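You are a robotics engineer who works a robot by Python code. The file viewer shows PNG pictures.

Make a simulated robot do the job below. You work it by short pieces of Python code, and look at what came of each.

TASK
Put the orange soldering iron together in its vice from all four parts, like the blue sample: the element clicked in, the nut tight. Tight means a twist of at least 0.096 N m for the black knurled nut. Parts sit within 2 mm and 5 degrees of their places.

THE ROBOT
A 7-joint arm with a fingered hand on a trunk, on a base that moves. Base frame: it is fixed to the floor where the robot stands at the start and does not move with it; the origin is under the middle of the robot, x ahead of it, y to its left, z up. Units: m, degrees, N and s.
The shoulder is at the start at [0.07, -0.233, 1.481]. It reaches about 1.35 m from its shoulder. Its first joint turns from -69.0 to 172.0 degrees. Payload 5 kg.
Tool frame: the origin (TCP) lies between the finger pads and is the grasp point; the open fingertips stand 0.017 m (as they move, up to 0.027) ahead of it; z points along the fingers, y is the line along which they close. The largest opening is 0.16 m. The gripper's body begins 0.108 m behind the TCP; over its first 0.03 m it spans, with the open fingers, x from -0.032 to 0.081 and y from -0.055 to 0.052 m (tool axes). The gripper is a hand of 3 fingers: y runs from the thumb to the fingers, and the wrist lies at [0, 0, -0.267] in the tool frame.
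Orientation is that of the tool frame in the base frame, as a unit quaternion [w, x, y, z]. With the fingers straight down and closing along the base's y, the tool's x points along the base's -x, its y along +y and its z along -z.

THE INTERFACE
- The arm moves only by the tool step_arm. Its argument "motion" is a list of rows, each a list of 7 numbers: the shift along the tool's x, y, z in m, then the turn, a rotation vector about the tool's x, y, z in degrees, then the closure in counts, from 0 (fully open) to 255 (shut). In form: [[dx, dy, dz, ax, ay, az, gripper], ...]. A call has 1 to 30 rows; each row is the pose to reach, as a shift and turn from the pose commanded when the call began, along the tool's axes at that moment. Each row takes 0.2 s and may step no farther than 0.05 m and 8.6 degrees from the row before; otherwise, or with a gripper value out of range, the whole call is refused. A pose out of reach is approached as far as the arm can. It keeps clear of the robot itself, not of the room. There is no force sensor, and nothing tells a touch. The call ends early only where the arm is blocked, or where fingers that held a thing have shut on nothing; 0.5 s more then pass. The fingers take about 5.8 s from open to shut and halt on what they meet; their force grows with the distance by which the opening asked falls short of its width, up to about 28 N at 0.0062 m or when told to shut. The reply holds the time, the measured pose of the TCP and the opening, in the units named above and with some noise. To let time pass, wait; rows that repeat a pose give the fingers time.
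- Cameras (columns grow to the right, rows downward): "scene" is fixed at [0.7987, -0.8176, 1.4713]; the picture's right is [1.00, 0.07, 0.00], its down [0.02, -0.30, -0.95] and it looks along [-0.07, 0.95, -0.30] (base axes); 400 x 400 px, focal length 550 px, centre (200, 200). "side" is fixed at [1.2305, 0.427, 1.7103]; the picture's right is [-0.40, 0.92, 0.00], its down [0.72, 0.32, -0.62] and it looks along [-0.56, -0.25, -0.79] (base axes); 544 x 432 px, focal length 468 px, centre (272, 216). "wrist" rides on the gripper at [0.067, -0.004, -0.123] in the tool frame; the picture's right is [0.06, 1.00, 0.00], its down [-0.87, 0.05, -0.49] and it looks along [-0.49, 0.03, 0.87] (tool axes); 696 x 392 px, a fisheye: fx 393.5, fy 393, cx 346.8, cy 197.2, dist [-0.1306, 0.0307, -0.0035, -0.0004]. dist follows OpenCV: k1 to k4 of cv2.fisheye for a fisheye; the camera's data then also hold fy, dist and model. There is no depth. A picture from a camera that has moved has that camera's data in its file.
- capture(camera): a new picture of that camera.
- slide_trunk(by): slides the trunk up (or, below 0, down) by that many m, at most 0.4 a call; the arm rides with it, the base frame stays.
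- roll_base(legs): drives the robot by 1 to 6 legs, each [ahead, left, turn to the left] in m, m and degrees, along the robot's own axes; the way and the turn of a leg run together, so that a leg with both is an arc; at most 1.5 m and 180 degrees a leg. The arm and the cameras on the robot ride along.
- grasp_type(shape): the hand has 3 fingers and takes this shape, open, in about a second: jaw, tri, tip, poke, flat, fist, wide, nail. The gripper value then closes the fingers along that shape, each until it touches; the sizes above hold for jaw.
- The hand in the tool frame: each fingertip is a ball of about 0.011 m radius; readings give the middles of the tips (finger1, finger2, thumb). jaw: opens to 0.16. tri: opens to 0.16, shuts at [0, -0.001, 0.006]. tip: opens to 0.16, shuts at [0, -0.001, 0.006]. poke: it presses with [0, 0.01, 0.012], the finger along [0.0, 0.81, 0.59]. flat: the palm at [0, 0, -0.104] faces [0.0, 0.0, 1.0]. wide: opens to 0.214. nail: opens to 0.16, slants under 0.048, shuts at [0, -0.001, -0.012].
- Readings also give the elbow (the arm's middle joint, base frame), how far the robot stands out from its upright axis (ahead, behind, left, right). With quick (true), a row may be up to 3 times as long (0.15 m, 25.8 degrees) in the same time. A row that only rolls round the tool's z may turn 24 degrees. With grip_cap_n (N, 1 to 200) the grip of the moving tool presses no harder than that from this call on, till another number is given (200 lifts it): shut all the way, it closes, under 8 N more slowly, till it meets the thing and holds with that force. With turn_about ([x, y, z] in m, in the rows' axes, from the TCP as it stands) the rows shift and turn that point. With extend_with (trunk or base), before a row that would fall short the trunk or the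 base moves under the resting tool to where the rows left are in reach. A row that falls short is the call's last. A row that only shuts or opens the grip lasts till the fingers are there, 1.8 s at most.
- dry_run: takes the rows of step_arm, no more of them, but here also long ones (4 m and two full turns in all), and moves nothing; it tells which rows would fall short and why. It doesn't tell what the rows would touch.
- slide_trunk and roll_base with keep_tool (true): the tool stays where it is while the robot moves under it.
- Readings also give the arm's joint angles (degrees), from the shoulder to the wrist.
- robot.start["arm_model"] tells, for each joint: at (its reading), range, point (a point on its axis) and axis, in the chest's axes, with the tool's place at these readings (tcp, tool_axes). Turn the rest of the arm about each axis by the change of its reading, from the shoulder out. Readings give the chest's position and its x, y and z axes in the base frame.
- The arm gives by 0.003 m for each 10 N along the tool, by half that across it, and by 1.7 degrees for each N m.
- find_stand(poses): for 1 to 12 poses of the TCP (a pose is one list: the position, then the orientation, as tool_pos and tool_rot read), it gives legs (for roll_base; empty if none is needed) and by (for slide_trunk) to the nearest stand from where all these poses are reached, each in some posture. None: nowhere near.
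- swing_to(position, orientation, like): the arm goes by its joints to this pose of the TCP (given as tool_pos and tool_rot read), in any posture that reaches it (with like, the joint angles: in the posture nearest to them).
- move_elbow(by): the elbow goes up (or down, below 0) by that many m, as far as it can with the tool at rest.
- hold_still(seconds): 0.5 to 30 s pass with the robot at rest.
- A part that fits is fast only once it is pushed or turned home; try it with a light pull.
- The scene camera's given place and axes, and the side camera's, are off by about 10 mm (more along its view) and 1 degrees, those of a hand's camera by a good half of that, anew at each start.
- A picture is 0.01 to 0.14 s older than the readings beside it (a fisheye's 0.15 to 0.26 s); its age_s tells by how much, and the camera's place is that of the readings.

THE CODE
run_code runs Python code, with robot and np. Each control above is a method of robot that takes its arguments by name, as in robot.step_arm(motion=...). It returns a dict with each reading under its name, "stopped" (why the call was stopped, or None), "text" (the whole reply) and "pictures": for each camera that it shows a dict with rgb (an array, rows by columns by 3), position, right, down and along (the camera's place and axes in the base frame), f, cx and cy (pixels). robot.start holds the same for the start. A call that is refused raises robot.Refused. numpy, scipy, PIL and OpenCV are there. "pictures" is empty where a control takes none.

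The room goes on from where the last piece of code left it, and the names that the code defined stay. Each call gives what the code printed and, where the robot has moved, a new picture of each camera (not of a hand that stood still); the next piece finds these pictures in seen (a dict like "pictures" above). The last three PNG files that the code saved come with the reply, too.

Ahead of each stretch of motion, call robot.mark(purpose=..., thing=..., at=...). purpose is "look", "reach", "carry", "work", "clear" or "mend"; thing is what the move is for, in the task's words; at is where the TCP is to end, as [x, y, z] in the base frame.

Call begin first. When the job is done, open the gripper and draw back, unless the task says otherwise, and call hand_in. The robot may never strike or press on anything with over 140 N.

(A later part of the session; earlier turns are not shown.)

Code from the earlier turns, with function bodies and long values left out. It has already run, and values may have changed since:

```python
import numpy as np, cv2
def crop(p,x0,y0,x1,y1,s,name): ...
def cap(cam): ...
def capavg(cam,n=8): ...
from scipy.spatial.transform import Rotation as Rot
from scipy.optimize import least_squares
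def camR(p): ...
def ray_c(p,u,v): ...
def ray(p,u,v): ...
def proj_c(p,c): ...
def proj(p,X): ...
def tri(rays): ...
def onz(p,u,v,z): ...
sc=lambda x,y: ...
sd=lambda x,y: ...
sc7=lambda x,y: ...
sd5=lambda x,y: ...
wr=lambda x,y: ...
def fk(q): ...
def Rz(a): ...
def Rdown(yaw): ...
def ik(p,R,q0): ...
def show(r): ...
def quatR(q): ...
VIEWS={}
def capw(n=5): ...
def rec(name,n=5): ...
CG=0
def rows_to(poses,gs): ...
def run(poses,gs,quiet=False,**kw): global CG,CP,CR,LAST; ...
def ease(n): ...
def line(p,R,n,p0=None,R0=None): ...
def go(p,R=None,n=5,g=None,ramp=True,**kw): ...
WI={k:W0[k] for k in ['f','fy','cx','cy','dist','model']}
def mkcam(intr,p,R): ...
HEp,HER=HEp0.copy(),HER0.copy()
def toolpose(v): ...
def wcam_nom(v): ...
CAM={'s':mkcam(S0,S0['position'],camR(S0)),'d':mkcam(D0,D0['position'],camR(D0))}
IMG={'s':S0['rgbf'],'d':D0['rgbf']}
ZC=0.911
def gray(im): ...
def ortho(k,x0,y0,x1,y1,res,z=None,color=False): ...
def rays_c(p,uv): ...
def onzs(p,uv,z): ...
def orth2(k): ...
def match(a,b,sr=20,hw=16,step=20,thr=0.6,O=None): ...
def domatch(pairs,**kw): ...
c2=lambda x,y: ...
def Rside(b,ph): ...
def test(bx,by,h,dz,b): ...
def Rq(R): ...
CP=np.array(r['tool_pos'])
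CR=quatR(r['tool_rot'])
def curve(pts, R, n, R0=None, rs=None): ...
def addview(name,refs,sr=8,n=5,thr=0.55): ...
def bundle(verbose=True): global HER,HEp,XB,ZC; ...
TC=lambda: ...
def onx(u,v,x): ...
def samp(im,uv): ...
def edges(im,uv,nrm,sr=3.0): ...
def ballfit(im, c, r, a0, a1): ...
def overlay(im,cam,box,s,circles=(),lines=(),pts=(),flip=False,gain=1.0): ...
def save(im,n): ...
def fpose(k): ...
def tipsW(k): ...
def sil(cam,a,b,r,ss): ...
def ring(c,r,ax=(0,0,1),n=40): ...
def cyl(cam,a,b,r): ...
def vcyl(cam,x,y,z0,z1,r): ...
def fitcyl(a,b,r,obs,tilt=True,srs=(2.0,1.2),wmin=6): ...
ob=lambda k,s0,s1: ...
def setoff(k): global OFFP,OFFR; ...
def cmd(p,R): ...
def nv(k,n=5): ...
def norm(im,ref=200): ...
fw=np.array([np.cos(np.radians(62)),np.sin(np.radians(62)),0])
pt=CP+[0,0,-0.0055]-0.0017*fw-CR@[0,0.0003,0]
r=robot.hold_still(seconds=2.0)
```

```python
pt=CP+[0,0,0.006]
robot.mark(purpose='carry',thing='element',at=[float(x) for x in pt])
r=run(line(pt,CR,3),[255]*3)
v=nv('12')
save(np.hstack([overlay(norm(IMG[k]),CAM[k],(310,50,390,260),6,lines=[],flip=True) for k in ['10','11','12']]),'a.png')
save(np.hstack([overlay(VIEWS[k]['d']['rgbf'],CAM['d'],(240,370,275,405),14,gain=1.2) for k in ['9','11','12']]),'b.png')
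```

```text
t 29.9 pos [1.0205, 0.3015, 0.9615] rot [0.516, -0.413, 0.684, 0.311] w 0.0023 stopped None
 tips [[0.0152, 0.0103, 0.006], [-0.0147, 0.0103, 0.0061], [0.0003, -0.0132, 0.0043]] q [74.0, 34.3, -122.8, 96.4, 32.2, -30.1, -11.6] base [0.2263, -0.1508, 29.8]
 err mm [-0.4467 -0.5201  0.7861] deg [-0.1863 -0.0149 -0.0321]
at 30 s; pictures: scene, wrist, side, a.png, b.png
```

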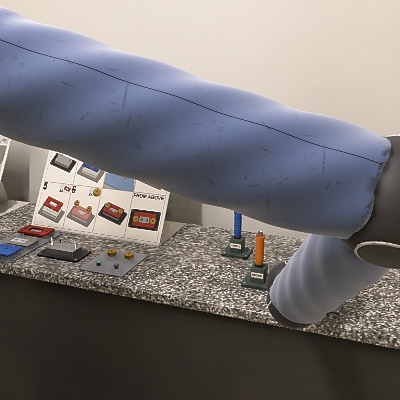

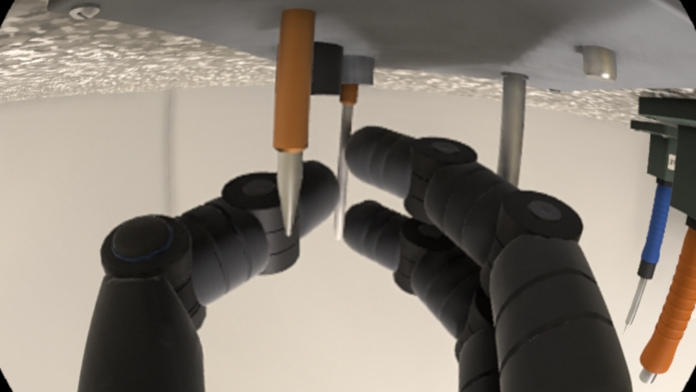

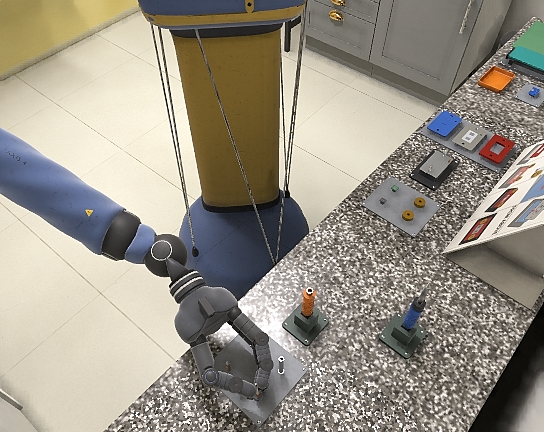

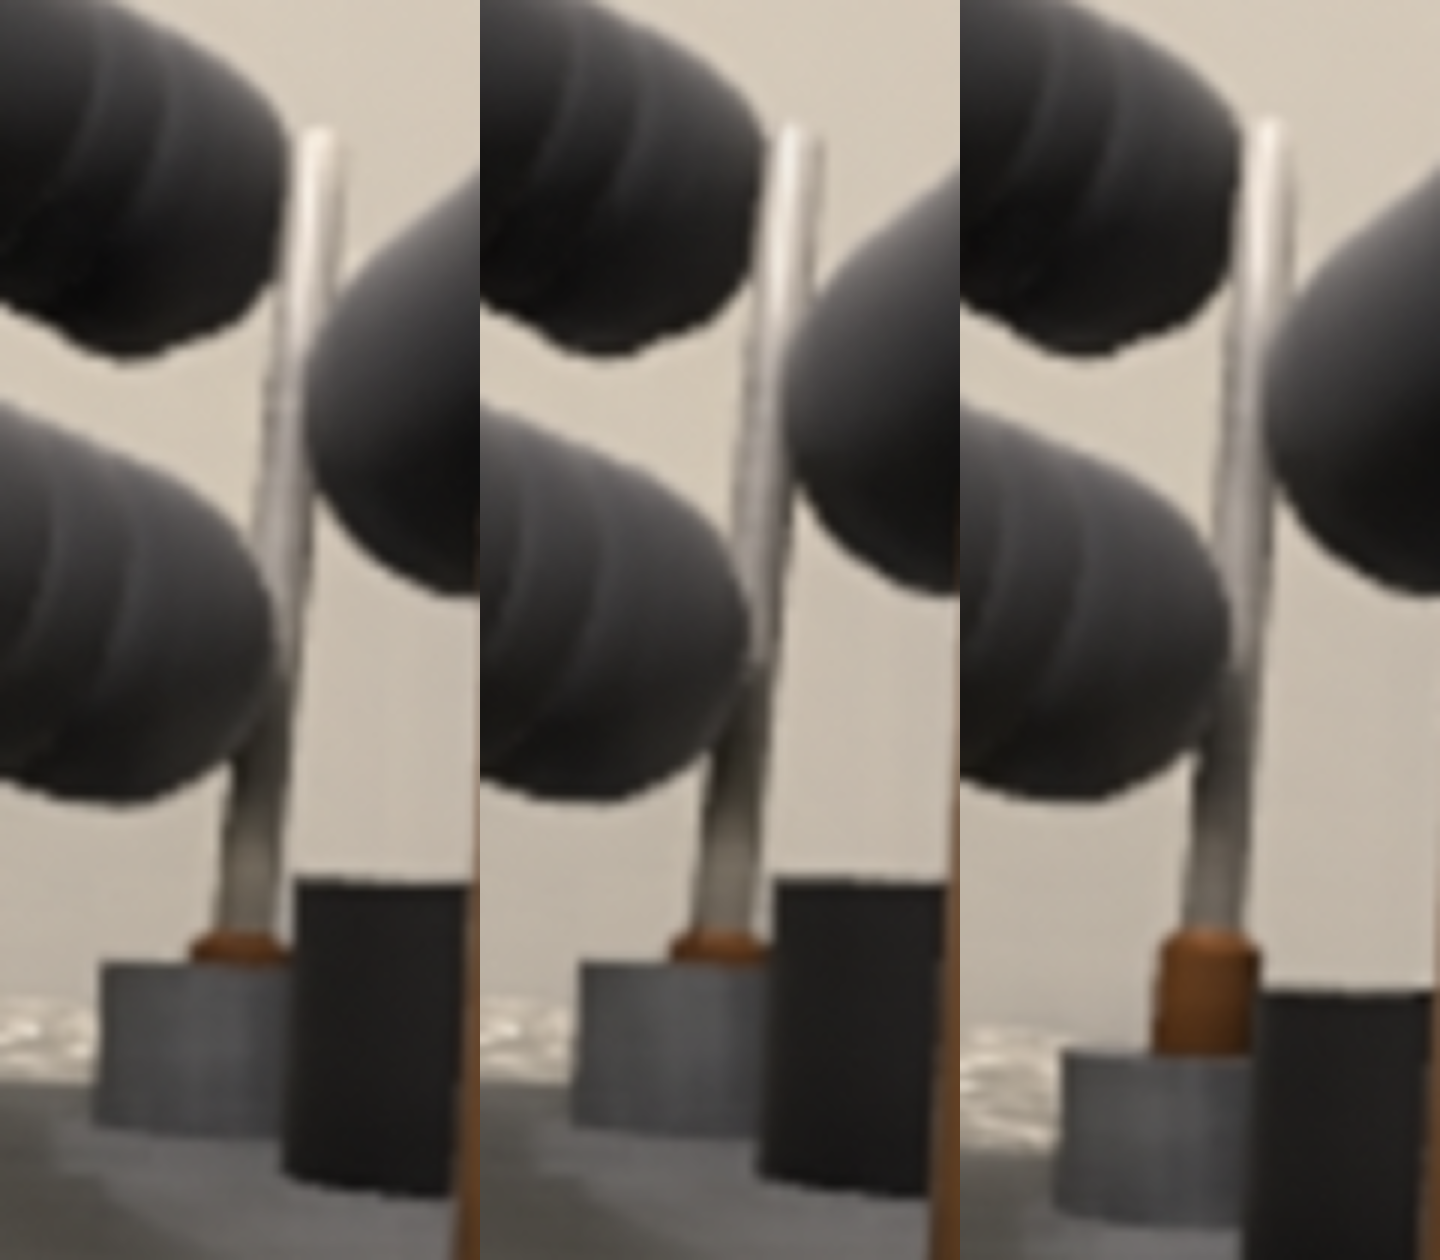

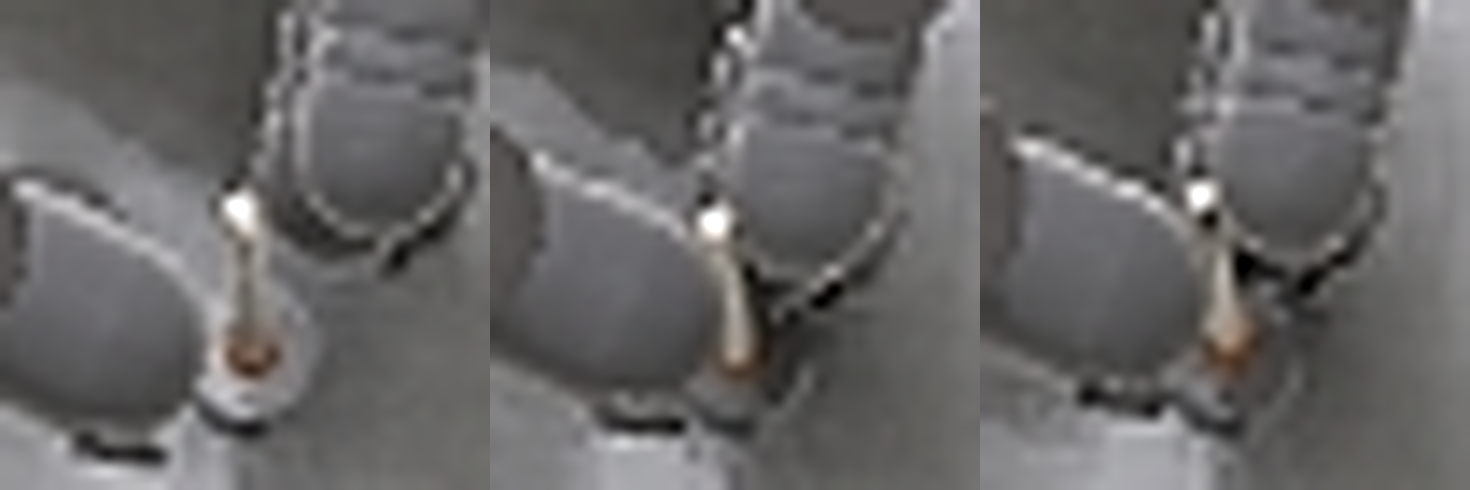

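```python
r=robot.hold_still(seconds=3.0); LAST=r; show(r)
v=nv('13')
save(np.hstack([overlay(norm(IMG[k]),CAM[k],(310,50,390,260),6,lines=[],flip=True) for k in ['11','12','13']]),'a.png')
save(np.hstack([overlay(VIEWS[k]['d']['rgbf'],CAM['d'],(240,370,275,405),14,gain=1.2) for k in ['11','12','13']]),'b.png')
def blob(im,u,v,rad,fn):
    y,x=np.mgrid[int(v)-rad-1:int(v)+rad+2,int(u)-rad-1:int(u)+rad+2]
    w=np.maximum(fn(im[y,x]),0)*(np.hypot(x+.5-u,y+.5-v)<=rad)
    return np.array([(w*(x+.5)).sum(),(w*(y+.5)).sum()])/w.sum(),w.sum()
for k in ['12','13']:
    print(k,blob(VIEWS[k]['d']['rgbf'],255.8,384,2,lambda c:c.mean(-1)-150),blob(norm(IMG[k]),349,94,14,lambda c:c[...,0]-c[...,2]-40))
```

```text
t 32.9 pos [1.0206, 0.3014, 0.9613] rot [0.516, -0.413, 0.684, 0.311] w 0.0023 stopped None
 tips [[0.0152, 0.0103, 0.006], [-0.0147, 0.0103, 0.0061], [0.0003, -0.0132, 0.0043]] q [73.9, 34.3, -122.8, 96.4, 32.2, -30.1, -11.6] base [0.2263, -0.1508, 29.8]
12 (array([255.6358, 384.0145]), np.float32(192.2222)) (array([350.0151,  96.6603]), np.float32(4993.4067))
13 (array([255.8556, 383.9176]), np.float32(326.22223)) (array([350.38  ,  95.9452]), np.float32(5226.7583))
at 33 s; pictures: scene, wrist, side, a.png, b.png
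```

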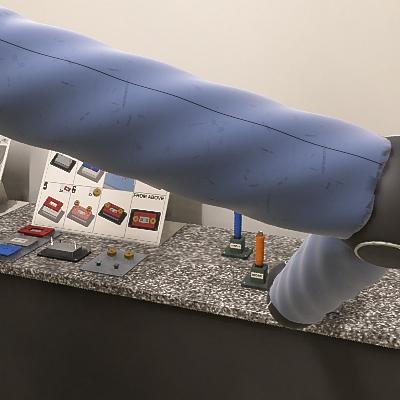

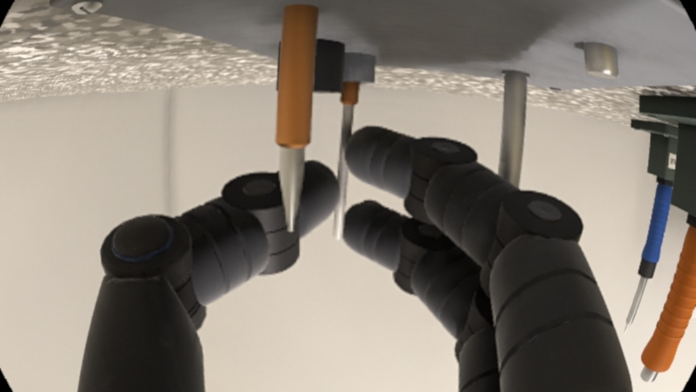

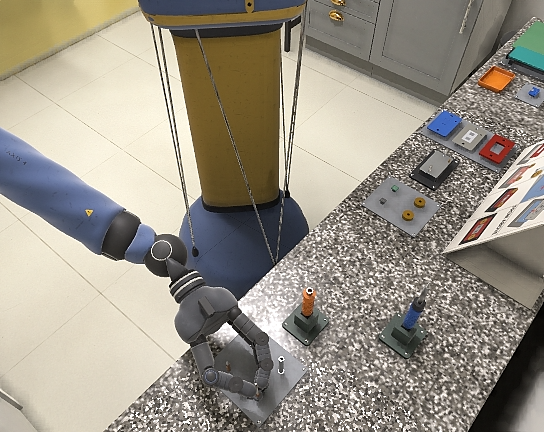

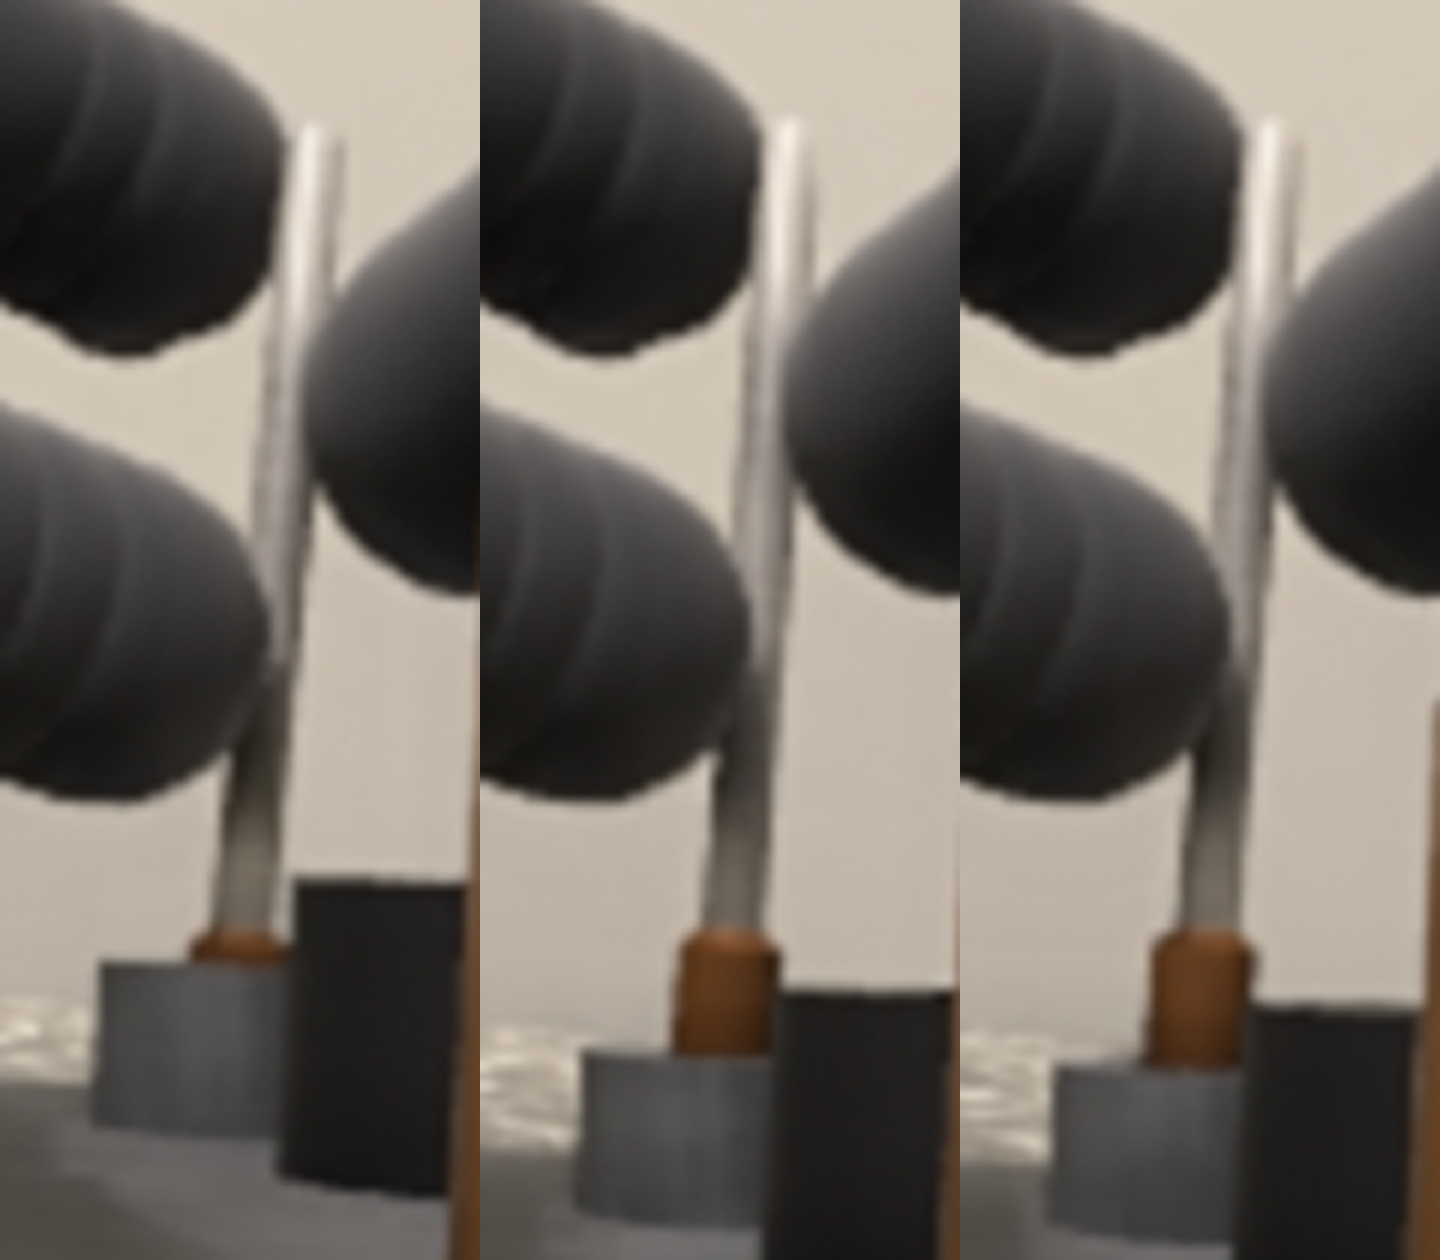

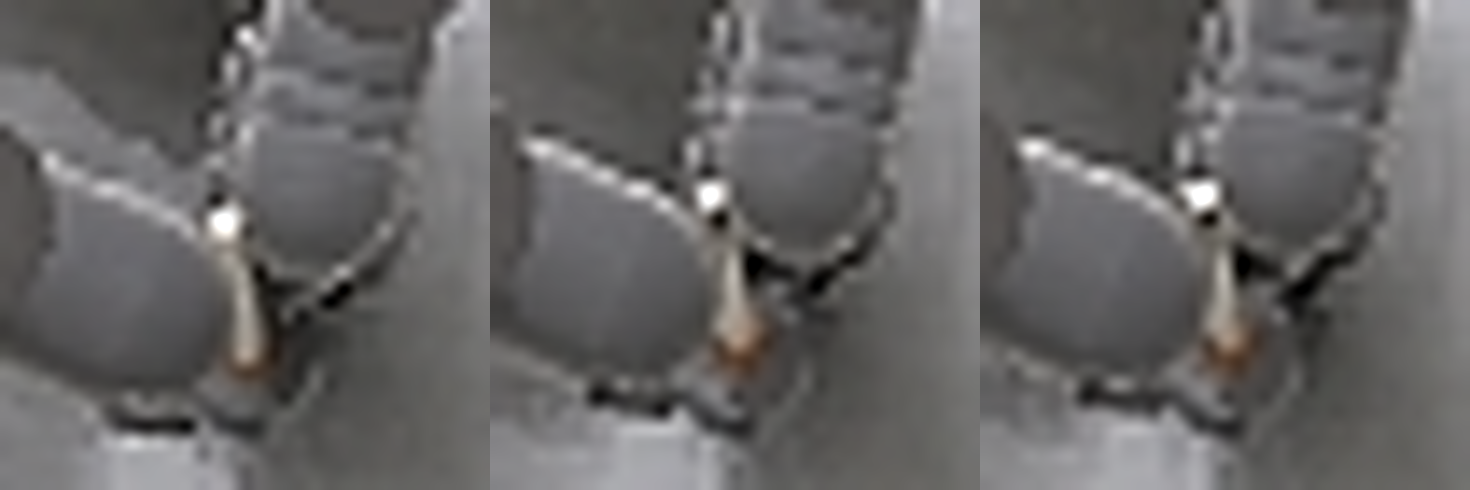

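```python
def fitring(k,c,r,sr=2.5,cam=None,im=None):
    cam=cam or CAM[k]; im=IMG[k] if im is None else im; c=np.array(c,float)
    for s in (sr,1.5):
        uv=proj(cam,ring(c,r,n=48)[:-1]); n=uv-proj(cam,c); n/=np.linalg.norm(n,axis=1)[:,None]
        e,w=edges(im,uv,n,s); P=onzs(cam,e[w>5],c[2])
        so=least_squares(lambda x:(np.hypot(P[:,0]-x[0],P[:,1]-x[1])-x[2])*1000,[c[0],c[1],r],loss='soft_l1',f_scale=0.1,x_scale=1e-3)
        c[:2]=so.x[:2]; r=so.x[2]
    return c,r,np.std(so.fun)
for k in '23':
    print(k,fitring(k,[0.8658,0.3286,1.0358],0.0055,1.5),fitring(k,[0.8658,0.3286,1.0358],0.0036,1.5))
H=np.array([0.8658,0.3286,1.0358])
hl=lambda c:vcyl(c,H[0],H[1],H[2]-0.009,H[2],0.0055)+[ring(H,0.0036),ring(H-[0,0,0.009],0.011)]
o=[overlay(IMG['3'],CAM['3'],(360,95,415,150),12,lines=hl(CAM['3'])),overlay(IMG['4'],CAM['4'],(610,205,665,260),12,lines=hl(CAM['4']))]
o2=[overlay(IMG['d'],CAM['d'],(295,275,325,305),22,lines=hl(CAM['d'])),overlay(IMG['s'],CAM['s'],(245,220,275,250),22,lines=hl(CAM['s']))]
save(np.vstack([np.hstack(o),np.hstack(o2)]),'a.png')
k='13'; p,R=fpose(k)
top=tri([ray(CAM[k],390-(1273-960)/6,260-122/6),ray(CAM['d'],255.85,383.95)]); pl=tri([ray(CAM[k],390-(1204-960)/6,260-935/6),ray(CAM['d'],240+(1226-980)/14,370+338/14)])
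print(top,pl,R.T@(top[0]-p),R.T@(pl[0]-p))
```

```text
2 (array([0.8655, 0.3288, 1.0358]), np.float64(0.005694485631608728), np.float64(0.0977144949053366)) (array([0.8651, 0.3285, 1.0358]), np.float64(0.0035706011037064003), np.float64(0.18664403138466187))
3 (array([0.8655, 0.3289, 1.0358]), np.float64(0.005649089667309964), np.float64(0.08986839709823793)) (array([0.8651, 0.3285, 1.0358]), np.float64(0.0034850142093985747), np.float64(0.1453850647772768))
(array([1.0269, 0.3029, 0.9798]), [0.0002, 0.0002]) (array([1.0262, 0.3046, 0.9296]), [0.0005, 0.0005]) [-0.0172 -0.0019  0.001 ] [ 0.0308 -0.0005  0.0159]
at 33 s; pictures: a.png
```

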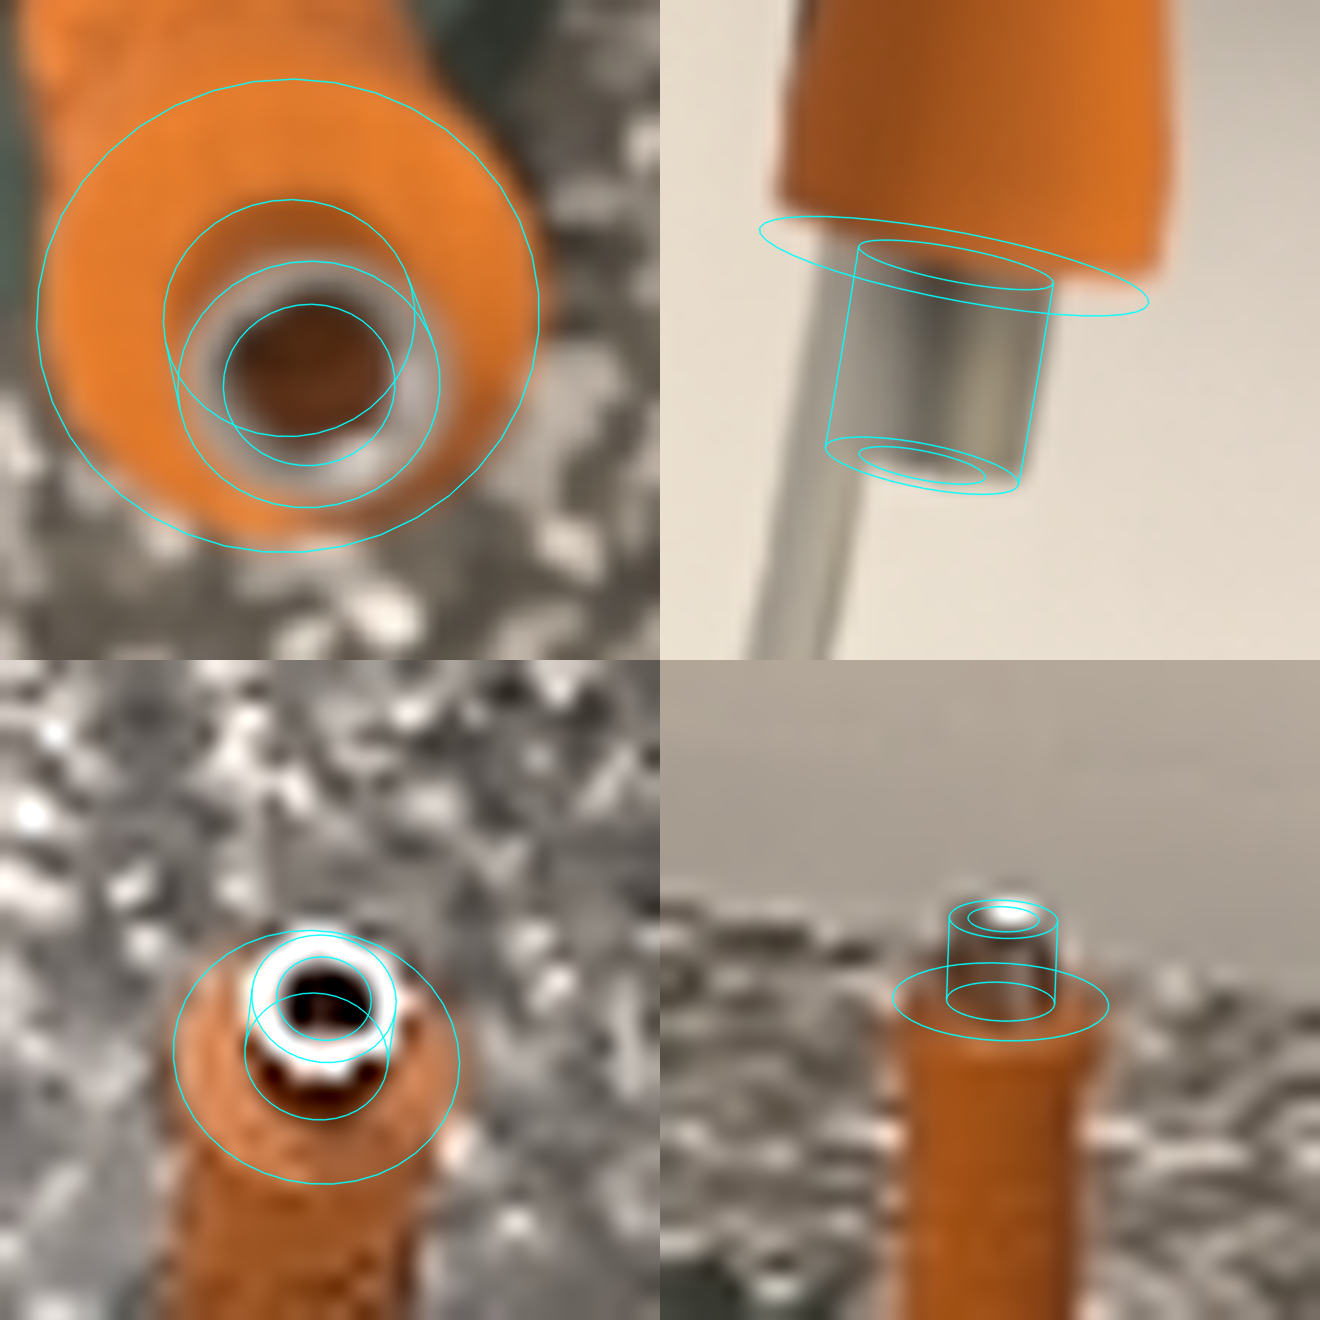

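```python
H=np.array([0.8657,0.3289,1.0350])
def align(R,ax):
    a=R@ax; a/=np.linalg.norm(a); c=np.cross(a,[0,0,-1.]); s=np.linalg.norm(c)
    return Rot.from_rotvec(c/max(s,1e-12)*np.arctan2(s,-a[2])).as_matrix()@R
eT=np.array([-0.0172,-0.0019,0.001]); eP=np.array([0.0308,-0.0002,0.0158]); eA=(eP-eT)/np.linalg.norm(eP-eT); eB=eP+0.0125*eA
setoff('13')
# offset between the fingers' frame and the commanded frame rides with the tool
OFFT=CR.T@OFFP
def cmd(p,R): return np.array(p)+R@OFFT,OFFR@R
Ri=align(Rside(45,17),eA); pi_=H+[0,0,0.009]-Ri@eB
p,R=cmd(pi_,Ri)
pre=[(CP+[0,0,0.004],CR),(CP+[0,0,0.011],CR)]
CP0=CP; CP=pre[-1][0]
path=pre+curve([CP+[0,0,0.10],[0.97,0.305,1.115],p+[0,0,0.025],p],R,18,rs=lambda s:s*s*(3-2*s)); CP=CP0
path+= [path[-1]]
print(np.array([q[0] for q in path]).round(3).tolist())
d=robot.dry_run(motion=rows_to(path,[255]*len(path)))['text']; print(d)
if d.startswith('every row'):
    robot.mark(purpose='carry',thing='element',at=[float(x) for x in p])
    r=run(path,[255]*len(path))
    v=nv('14')
def elines(k,c):
    p,R=fpose(k); return cyl(c,p+R@eT,p+R@eP,0.00175)+cyl(c,p+R@eP,p+R@eB,0.0032)
def look(k,fl,wb=(300,20,400,260),s=5):
    a=overlay(norm(IMG[k]),CAM[k],wb,s,lines=fl(k,CAM[k])+hl(CAM[k]),flip=True); b=overlay(norm(IMG[k]),CAM[k],wb,s,flip=True)
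    save(np.hstack([a,b]),'a.png')
    o=[]
    for c,box in (('d',(290,255,330,305)),('s',(240,195,280,245))):
        im=VIEWS[k][c]['rgbf']; o.append(np.hstack([overlay(im,CAM[c],box,14,lines=fl(k,CAM[c])+hl(CAM[c])),overlay(im,CAM[c],box,14)]))
    save(np.vstack(o),'b.png')
look('14',elines)
```

```text
off [-1.6286  3.2721 -2.8574] [0.1863 0.0149 0.0321]
[[1.021, 0.302, 0.965], [1.021, 0.302, 0.972], [1.021, 0.302, 0.984], [1.019, 0.302, 0.999], [1.016, 0.302, 1.015], [1.012, 0.303, 1.031], [1.004, 0.304, 1.047], [0.995, 0.305, 1.062], [0.982, 0.307, 1.074], [0.968, 0.309, 1.085], [0.952, 0.312, 1.093], [0.934, 0.315, 1.099], [0.918, 0.318, 1.102], [0.902, 0.321, 1.103], [0.888, 0.323, 1.102], [0.877, 0.326, 1.1], [0.868, 0.327, 1.097], [0.863, 0.328, 1.094], [0.861, 0.329, 1.091], [0.86, 0.329, 1.088], [0.86, 0.329, 1.088]]
every row is in reach
fingertips at the last pose, as now bent (base frame): [[0.853, 0.337, 1.072], [0.859, 0.344, 1.1], [0.871, 0.323, 1.087]]
t 37.8 pos [0.8589, 0.3279, 1.0878] rot [0.552, -0.316, 0.741, 0.217] w 0.0026 stopped None
 tips [[0.0152, 0.0103, 0.006], [-0.0147, 0.0103, 0.0061], [0.0003, -0.0132, 0.0043]] q [83.9, 17.1, -133.0, 115.5, 66.1, -76.8, -32.4] base [0.2263, -0.1508, 29.8]
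 err mm [-1.0242 -1.185   0.2458] deg [-0.0215  0.3531  0.0039]
at 38 s; pictures: scene, wrist, side, a.png, b.png
```

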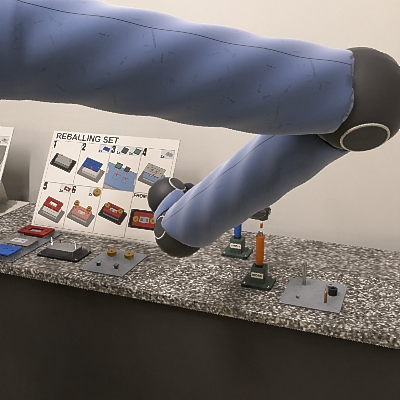

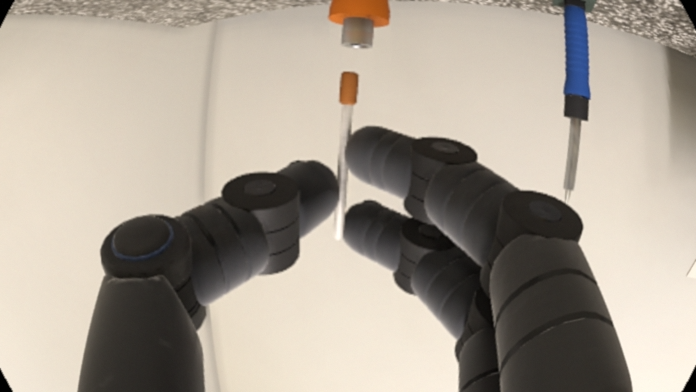

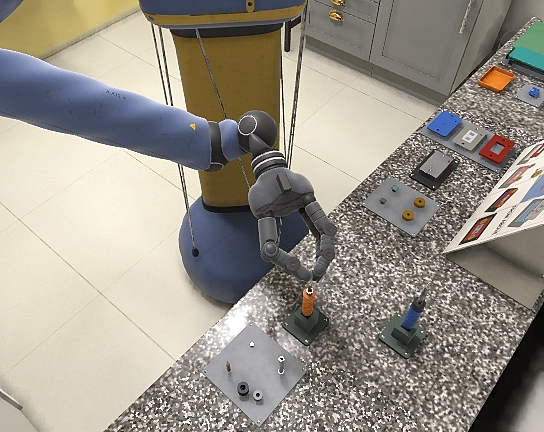

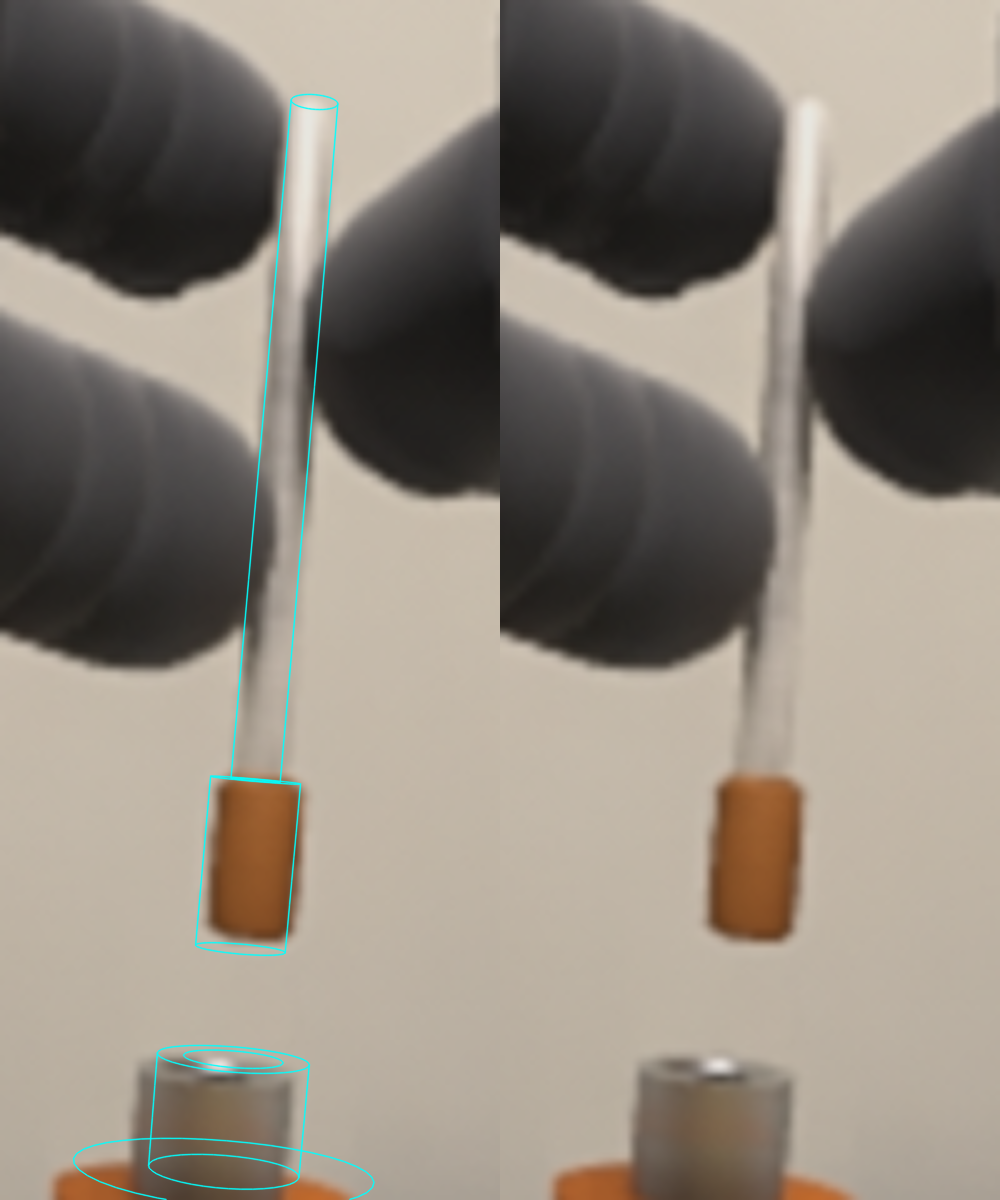

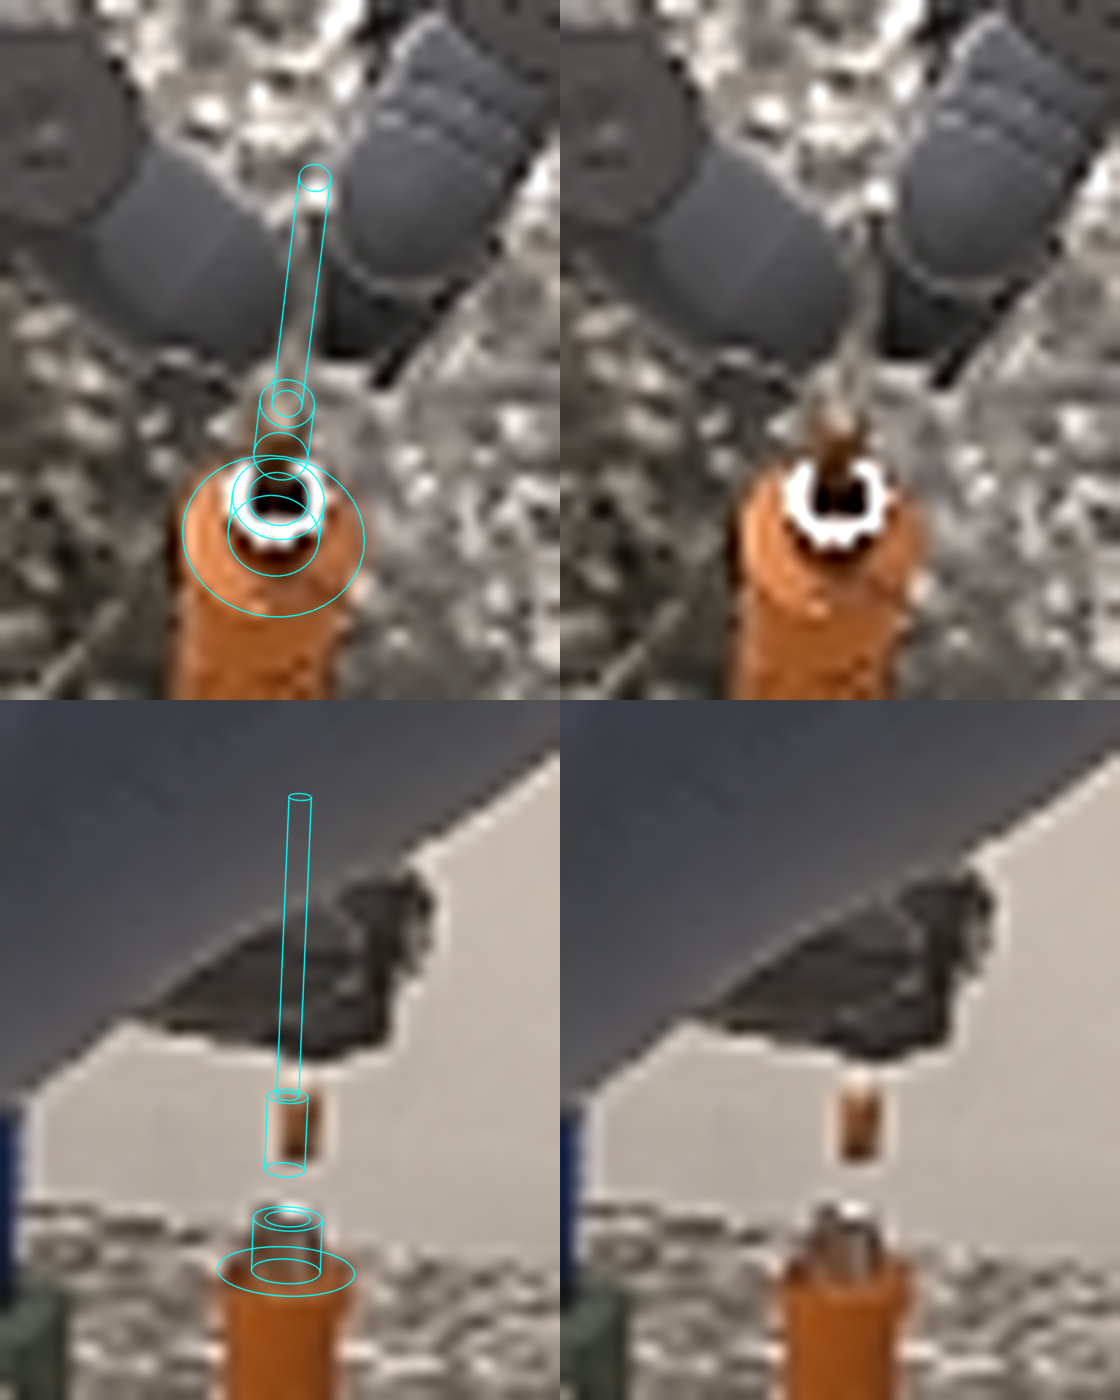

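```python
def localize(k,refs=('1','3','4'),extra=(),sp=0.0015,sr_=0.15,rounds=(14,5)):
    v=VIEWS[k]; p0,R0=toolpose(v); sig=np.r_[[sp]*3,[np.radians(sr_)]*3]
    def mk(x):
        R=Rot.from_rotvec(x[3:]).as_matrix()@R0; return mkcam(WI,p0+x[:3]+R@HEp,R@HER)
    for sr in rounds:
        O={j:orth2(j) for j in (k,)+tuple(refs)}; XS=[];US=[]
        for j in refs:
            m=match(k,j,sr=sr,O=O,thr=0.6)
            if m is not None: US.append(m[0]); XS.append(onzs(CAM[j],m[1],ZC))
        n=sum(len(u) for u in US)
        def f(y):
            c=mk(y*sig); o=[y]
            if n:
                r=((proj(c,np.vstack(XS))-np.vstack(US))/0.5).ravel(); o.append(np.sign(r)*np.sqrt(2*(np.sqrt(1+r*r)-1)))
            for X,u,s in extra: o.append((proj(c,np.array(X))-u)/s)
            return np.concatenate(o)
        s=least_squares(f,np.zeros(6)); CAM[k]=mk(s.x*sig)
    sd_=np.sqrt(np.diag(np.linalg.inv(s.jac.T@s.jac)))*sig
    print('loc',k,'n',n,'dp',(s.x*sig)[:3]*1000,'+-',sd_[:3]*1000,'dr',np.degrees((s.x*sig)[3:]),'rms',np.sqrt((s.fun[6:]**2).mean())*.5 if len(s.fun)>6 else None)
localize('14')
def centre1(cam,im,a,b,r,s0,s1,sr=(4,1.5),wmin=6):
    # shifts the axis a-b across the view so that it sits between the two outline edges; returns the shifted ends and width
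    a=np.array(a,float);b=np.array(b,float); ss=np.linspace(s0,s1,25)
    for s_ in sr:
        L,Rr=sil(cam,a,b,r,ss); ul,ur=proj(cam,L),proj(cam,Rr); e=(L[0]-Rr[0]); e/=np.linalg.norm(e)
        n=(ul-ur); sc_=np.linalg.norm(n,axis=1)/(2*r); n/=np.linalg.norm(n,axis=1)[:,None]
        el,wl=edges(im,ul,n,s_); er,wr_=edges(im,ur,n,s_)
        dl=np.median((((el-ul)*n).sum(1)/sc_)[wl>wmin]); dr=np.median((((er-ur)*n).sum(1)/sc_)[wr_>wmin])
        a=a+e*(dl+dr)/2; b=b+e*(dl+dr)/2; r=r+(dl-dr)/2
    return a,b,r,e
def lat(cam,im,a,b,r,s0=0.15,s1=0.85,**kw):
    A,B,R_,e=centre1(cam,im,a,b,r,s0,s1,**kw); d=(A-np.array(a))@e
    return d,e,R_*2
k='14'; c=CAM[k]; Z=np.array([0,0,1.])
print('w collar',lat(c,IMG[k],H-0.008*Z,H,0.0055))
print('w plug',lat(c,IMG[k],H+0.0095*Z,H+0.021*Z,0.0032,sr=(7,1.5)))
im=VIEWS[k]['s']['rgbf']; c=CAM['s']
print('s plug',lat(c,im,H+0.0105*Z,H+0.021*Z,0.0032,sr=(1.6,1)))
for z0,z1,r_ in ((-0.085,-0.06,0.009),(-0.06,-0.035,0.009),(-0.035,-0.022,0.009),(-0.016,-0.011,0.011)): print('s handle',lat(c,im,H+z0*Z,H+z1*Z,r_,sr=(1.6,1)))
look('14',elines)
```

```text
loc 14 n 30 dp [2.5342 2.0966 0.4163] +- [0.654  0.6141 0.5942] dr [ 0.1135 -0.1182 -0.0702] rms 0.08551554523266795
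w collar (np.float64(-0.0007312833573063275), array([ 0.727 , -0.6867,  0.    ]), np.float64(0.011135701918110877))
w plug (np.float64(0.0007848885940734662), array([ 0.7193, -0.6947,  0.    ]), np.float64(0.006137354622626192))
s plug (np.float64(0.0017236791231630528), array([ 0.9986, -0.0534,  0.    ]), np.float64(0.006398579847936349))
s handle (np.float64(-0.000368903675178011), array([ 0.9987, -0.0516,  0.    ]), np.float64(0.01658079266525111))
s handle (np.float64(0.00019765569708582795), array([ 0.9986, -0.0521,  0.    ]), np.float64(0.018282492551437643))
s handle (np.float64(-0.00036522234112106245), array([ 0.9987, -0.0516,  0.    ]), np.float64(0.017719031200833225))
s handle (np.float64(0.00033612756309278424), array([ 0.9986, -0.0522,  0.    ]), np.float64(0.02031936211445666))
at 38 s; pictures: a.png, b.png
```

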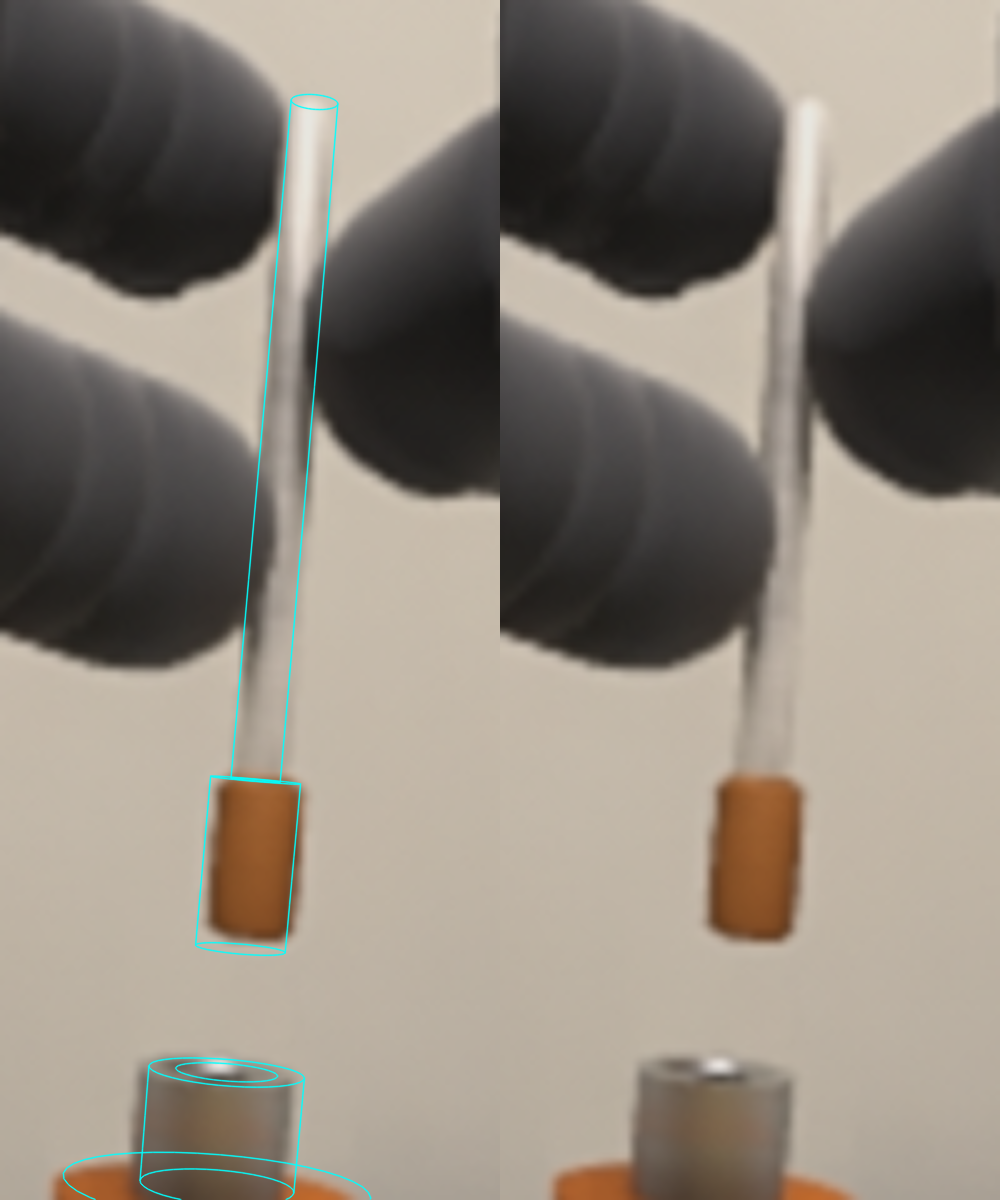

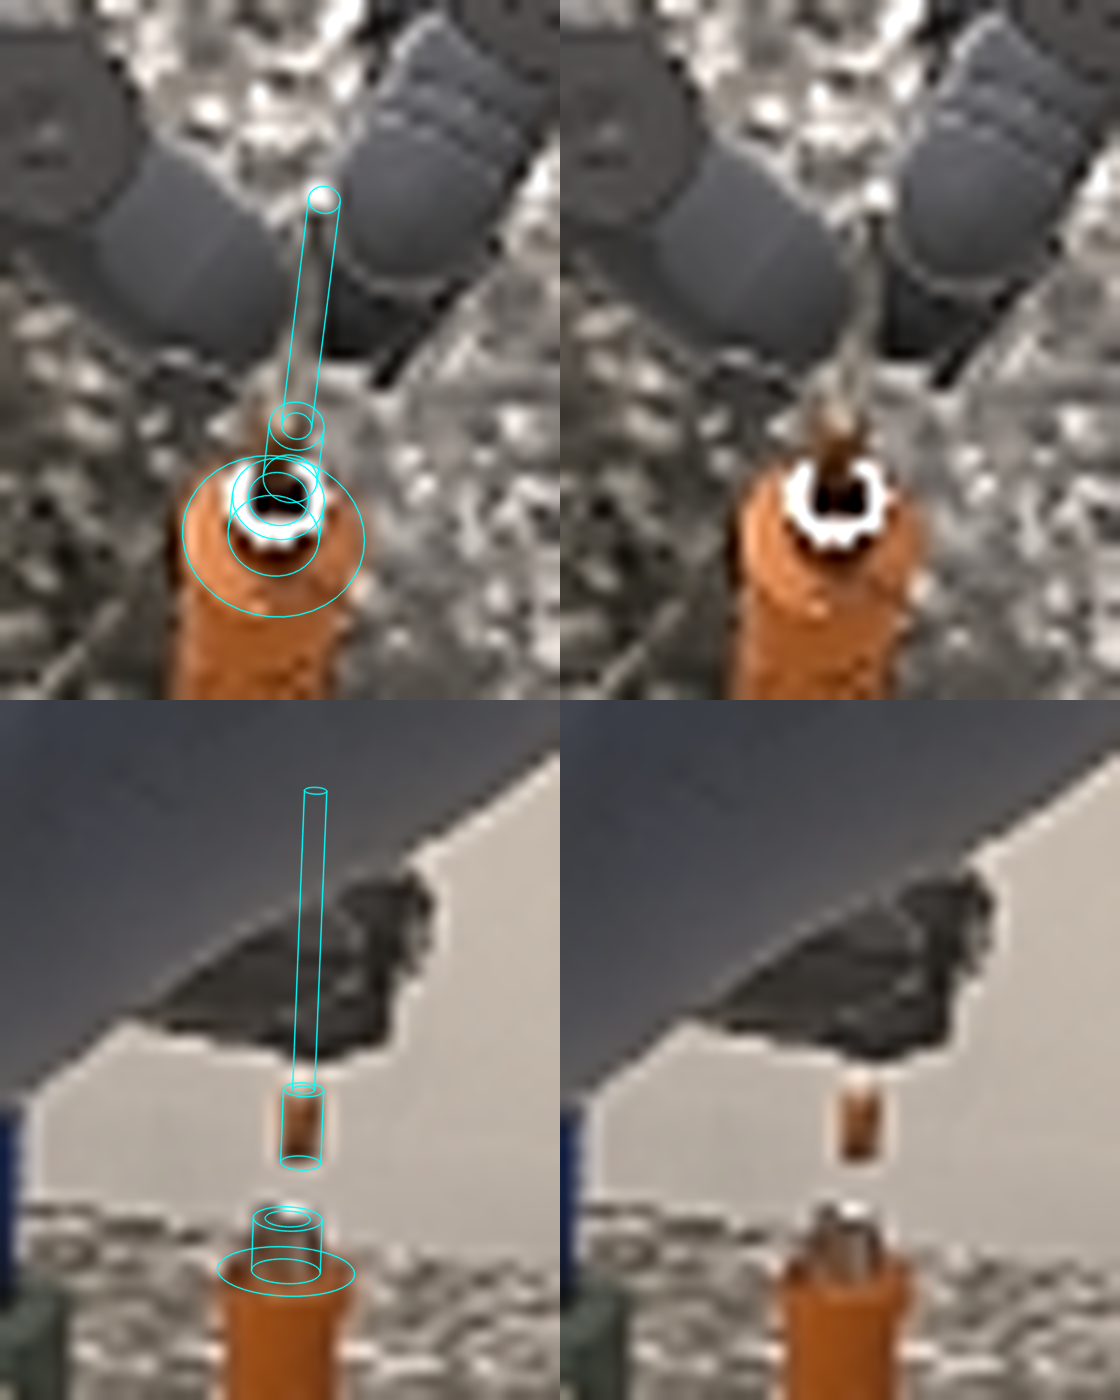

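```python
def nudge(d,rv=None,pivot=None,n=3,hold=2,g=None,**kw):
    # shift by d (m, base axes) and turn by rv (deg, base axes) about a point given in the tool frame
    R=CR if rv is None else Rot.from_rotvec(np.radians(rv)).as_matrix()@CR
    pv=np.zeros(3) if pivot is None else pivot
    p=CP+np.array(d)+CR@pv-R@pv; g=CG if g is None else g
    return run(line(p,R,n)+[(p,R)]*hold,[g]*(n+hold),**kw)
robot.mark(purpose='carry',thing='element',at=[float(x) for x in CP+[-0.0017,0.0004,-0.019]])
r=nudge([-0.0018,0.0005,-0.007],rv=np.cross(Z,[0.72,-0.69,0])*0.9,pivot=eB)
def meas_plug(k,h):
    c=CAM[k]; a=lat(c,IMG[k],H-0.008*Z,H,0.0055,sr=(6,1.5)); b=lat(c,IMG[k],H+max(h,0.0015)*Z,H+(h+0.0115)*Z,0.0031,sr=(7,1.5))
    s=lat(CAM['s'],VIEWS[k]['s']['rgbf'],H+max(h+0.001,0.004)*Z,H+(h+0.0115)*Z,0.0032,sr=(1.6,1))
    xy=np.linalg.solve(np.array([b[1][:2],s[1][:2]]),[b[0]-a[0],s[0]])
    print('wrist lateral %.2f (collar %.2f, widths %.2f %.2f) scene %.2f (w %.2f)'%((b[0]-a[0])*1e3,a[0]*1e3,a[2]*1e3,b[2]*1e3,s[0]*1e3,s[2]*1e3),'xy',xy*1e3)
v=nv('15'); localize('15'); meas_plug('15',0.0025); look('15',elines)
```

```text
t 39.0 pos [0.8578, 0.3297, 1.0801] rot [0.55, -0.313, 0.742, 0.222] w 0.0026 stopped None
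 tips [[0.0152, 0.0103, 0.006], [-0.0147, 0.0103, 0.0061], [0.0003, -0.0132, 0.0043]] q [79.3, 18.6, -129.0, 114.8, 68.8, -74.4, -38.8] base [0.2263, -0.1508, 29.8]
 err mm [-0.8508  0.6197 -0.4699] deg [-0.1254  0.1931  0.0823]
loc 15 n 84 dp [ 0.7461 -0.5664  0.9004] +- [0.3925 0.4014 0.231 ] dr [ 0.1224 -0.082  -0.1905] rms 0.1153236877035891
wrist lateral -0.28 (collar -0.92, widths 11.13 6.29) scene -0.36 (w 6.68) xy [-0.361   0.0318]
at 39 s; pictures: scene, wrist, side, a.png, b.png
```

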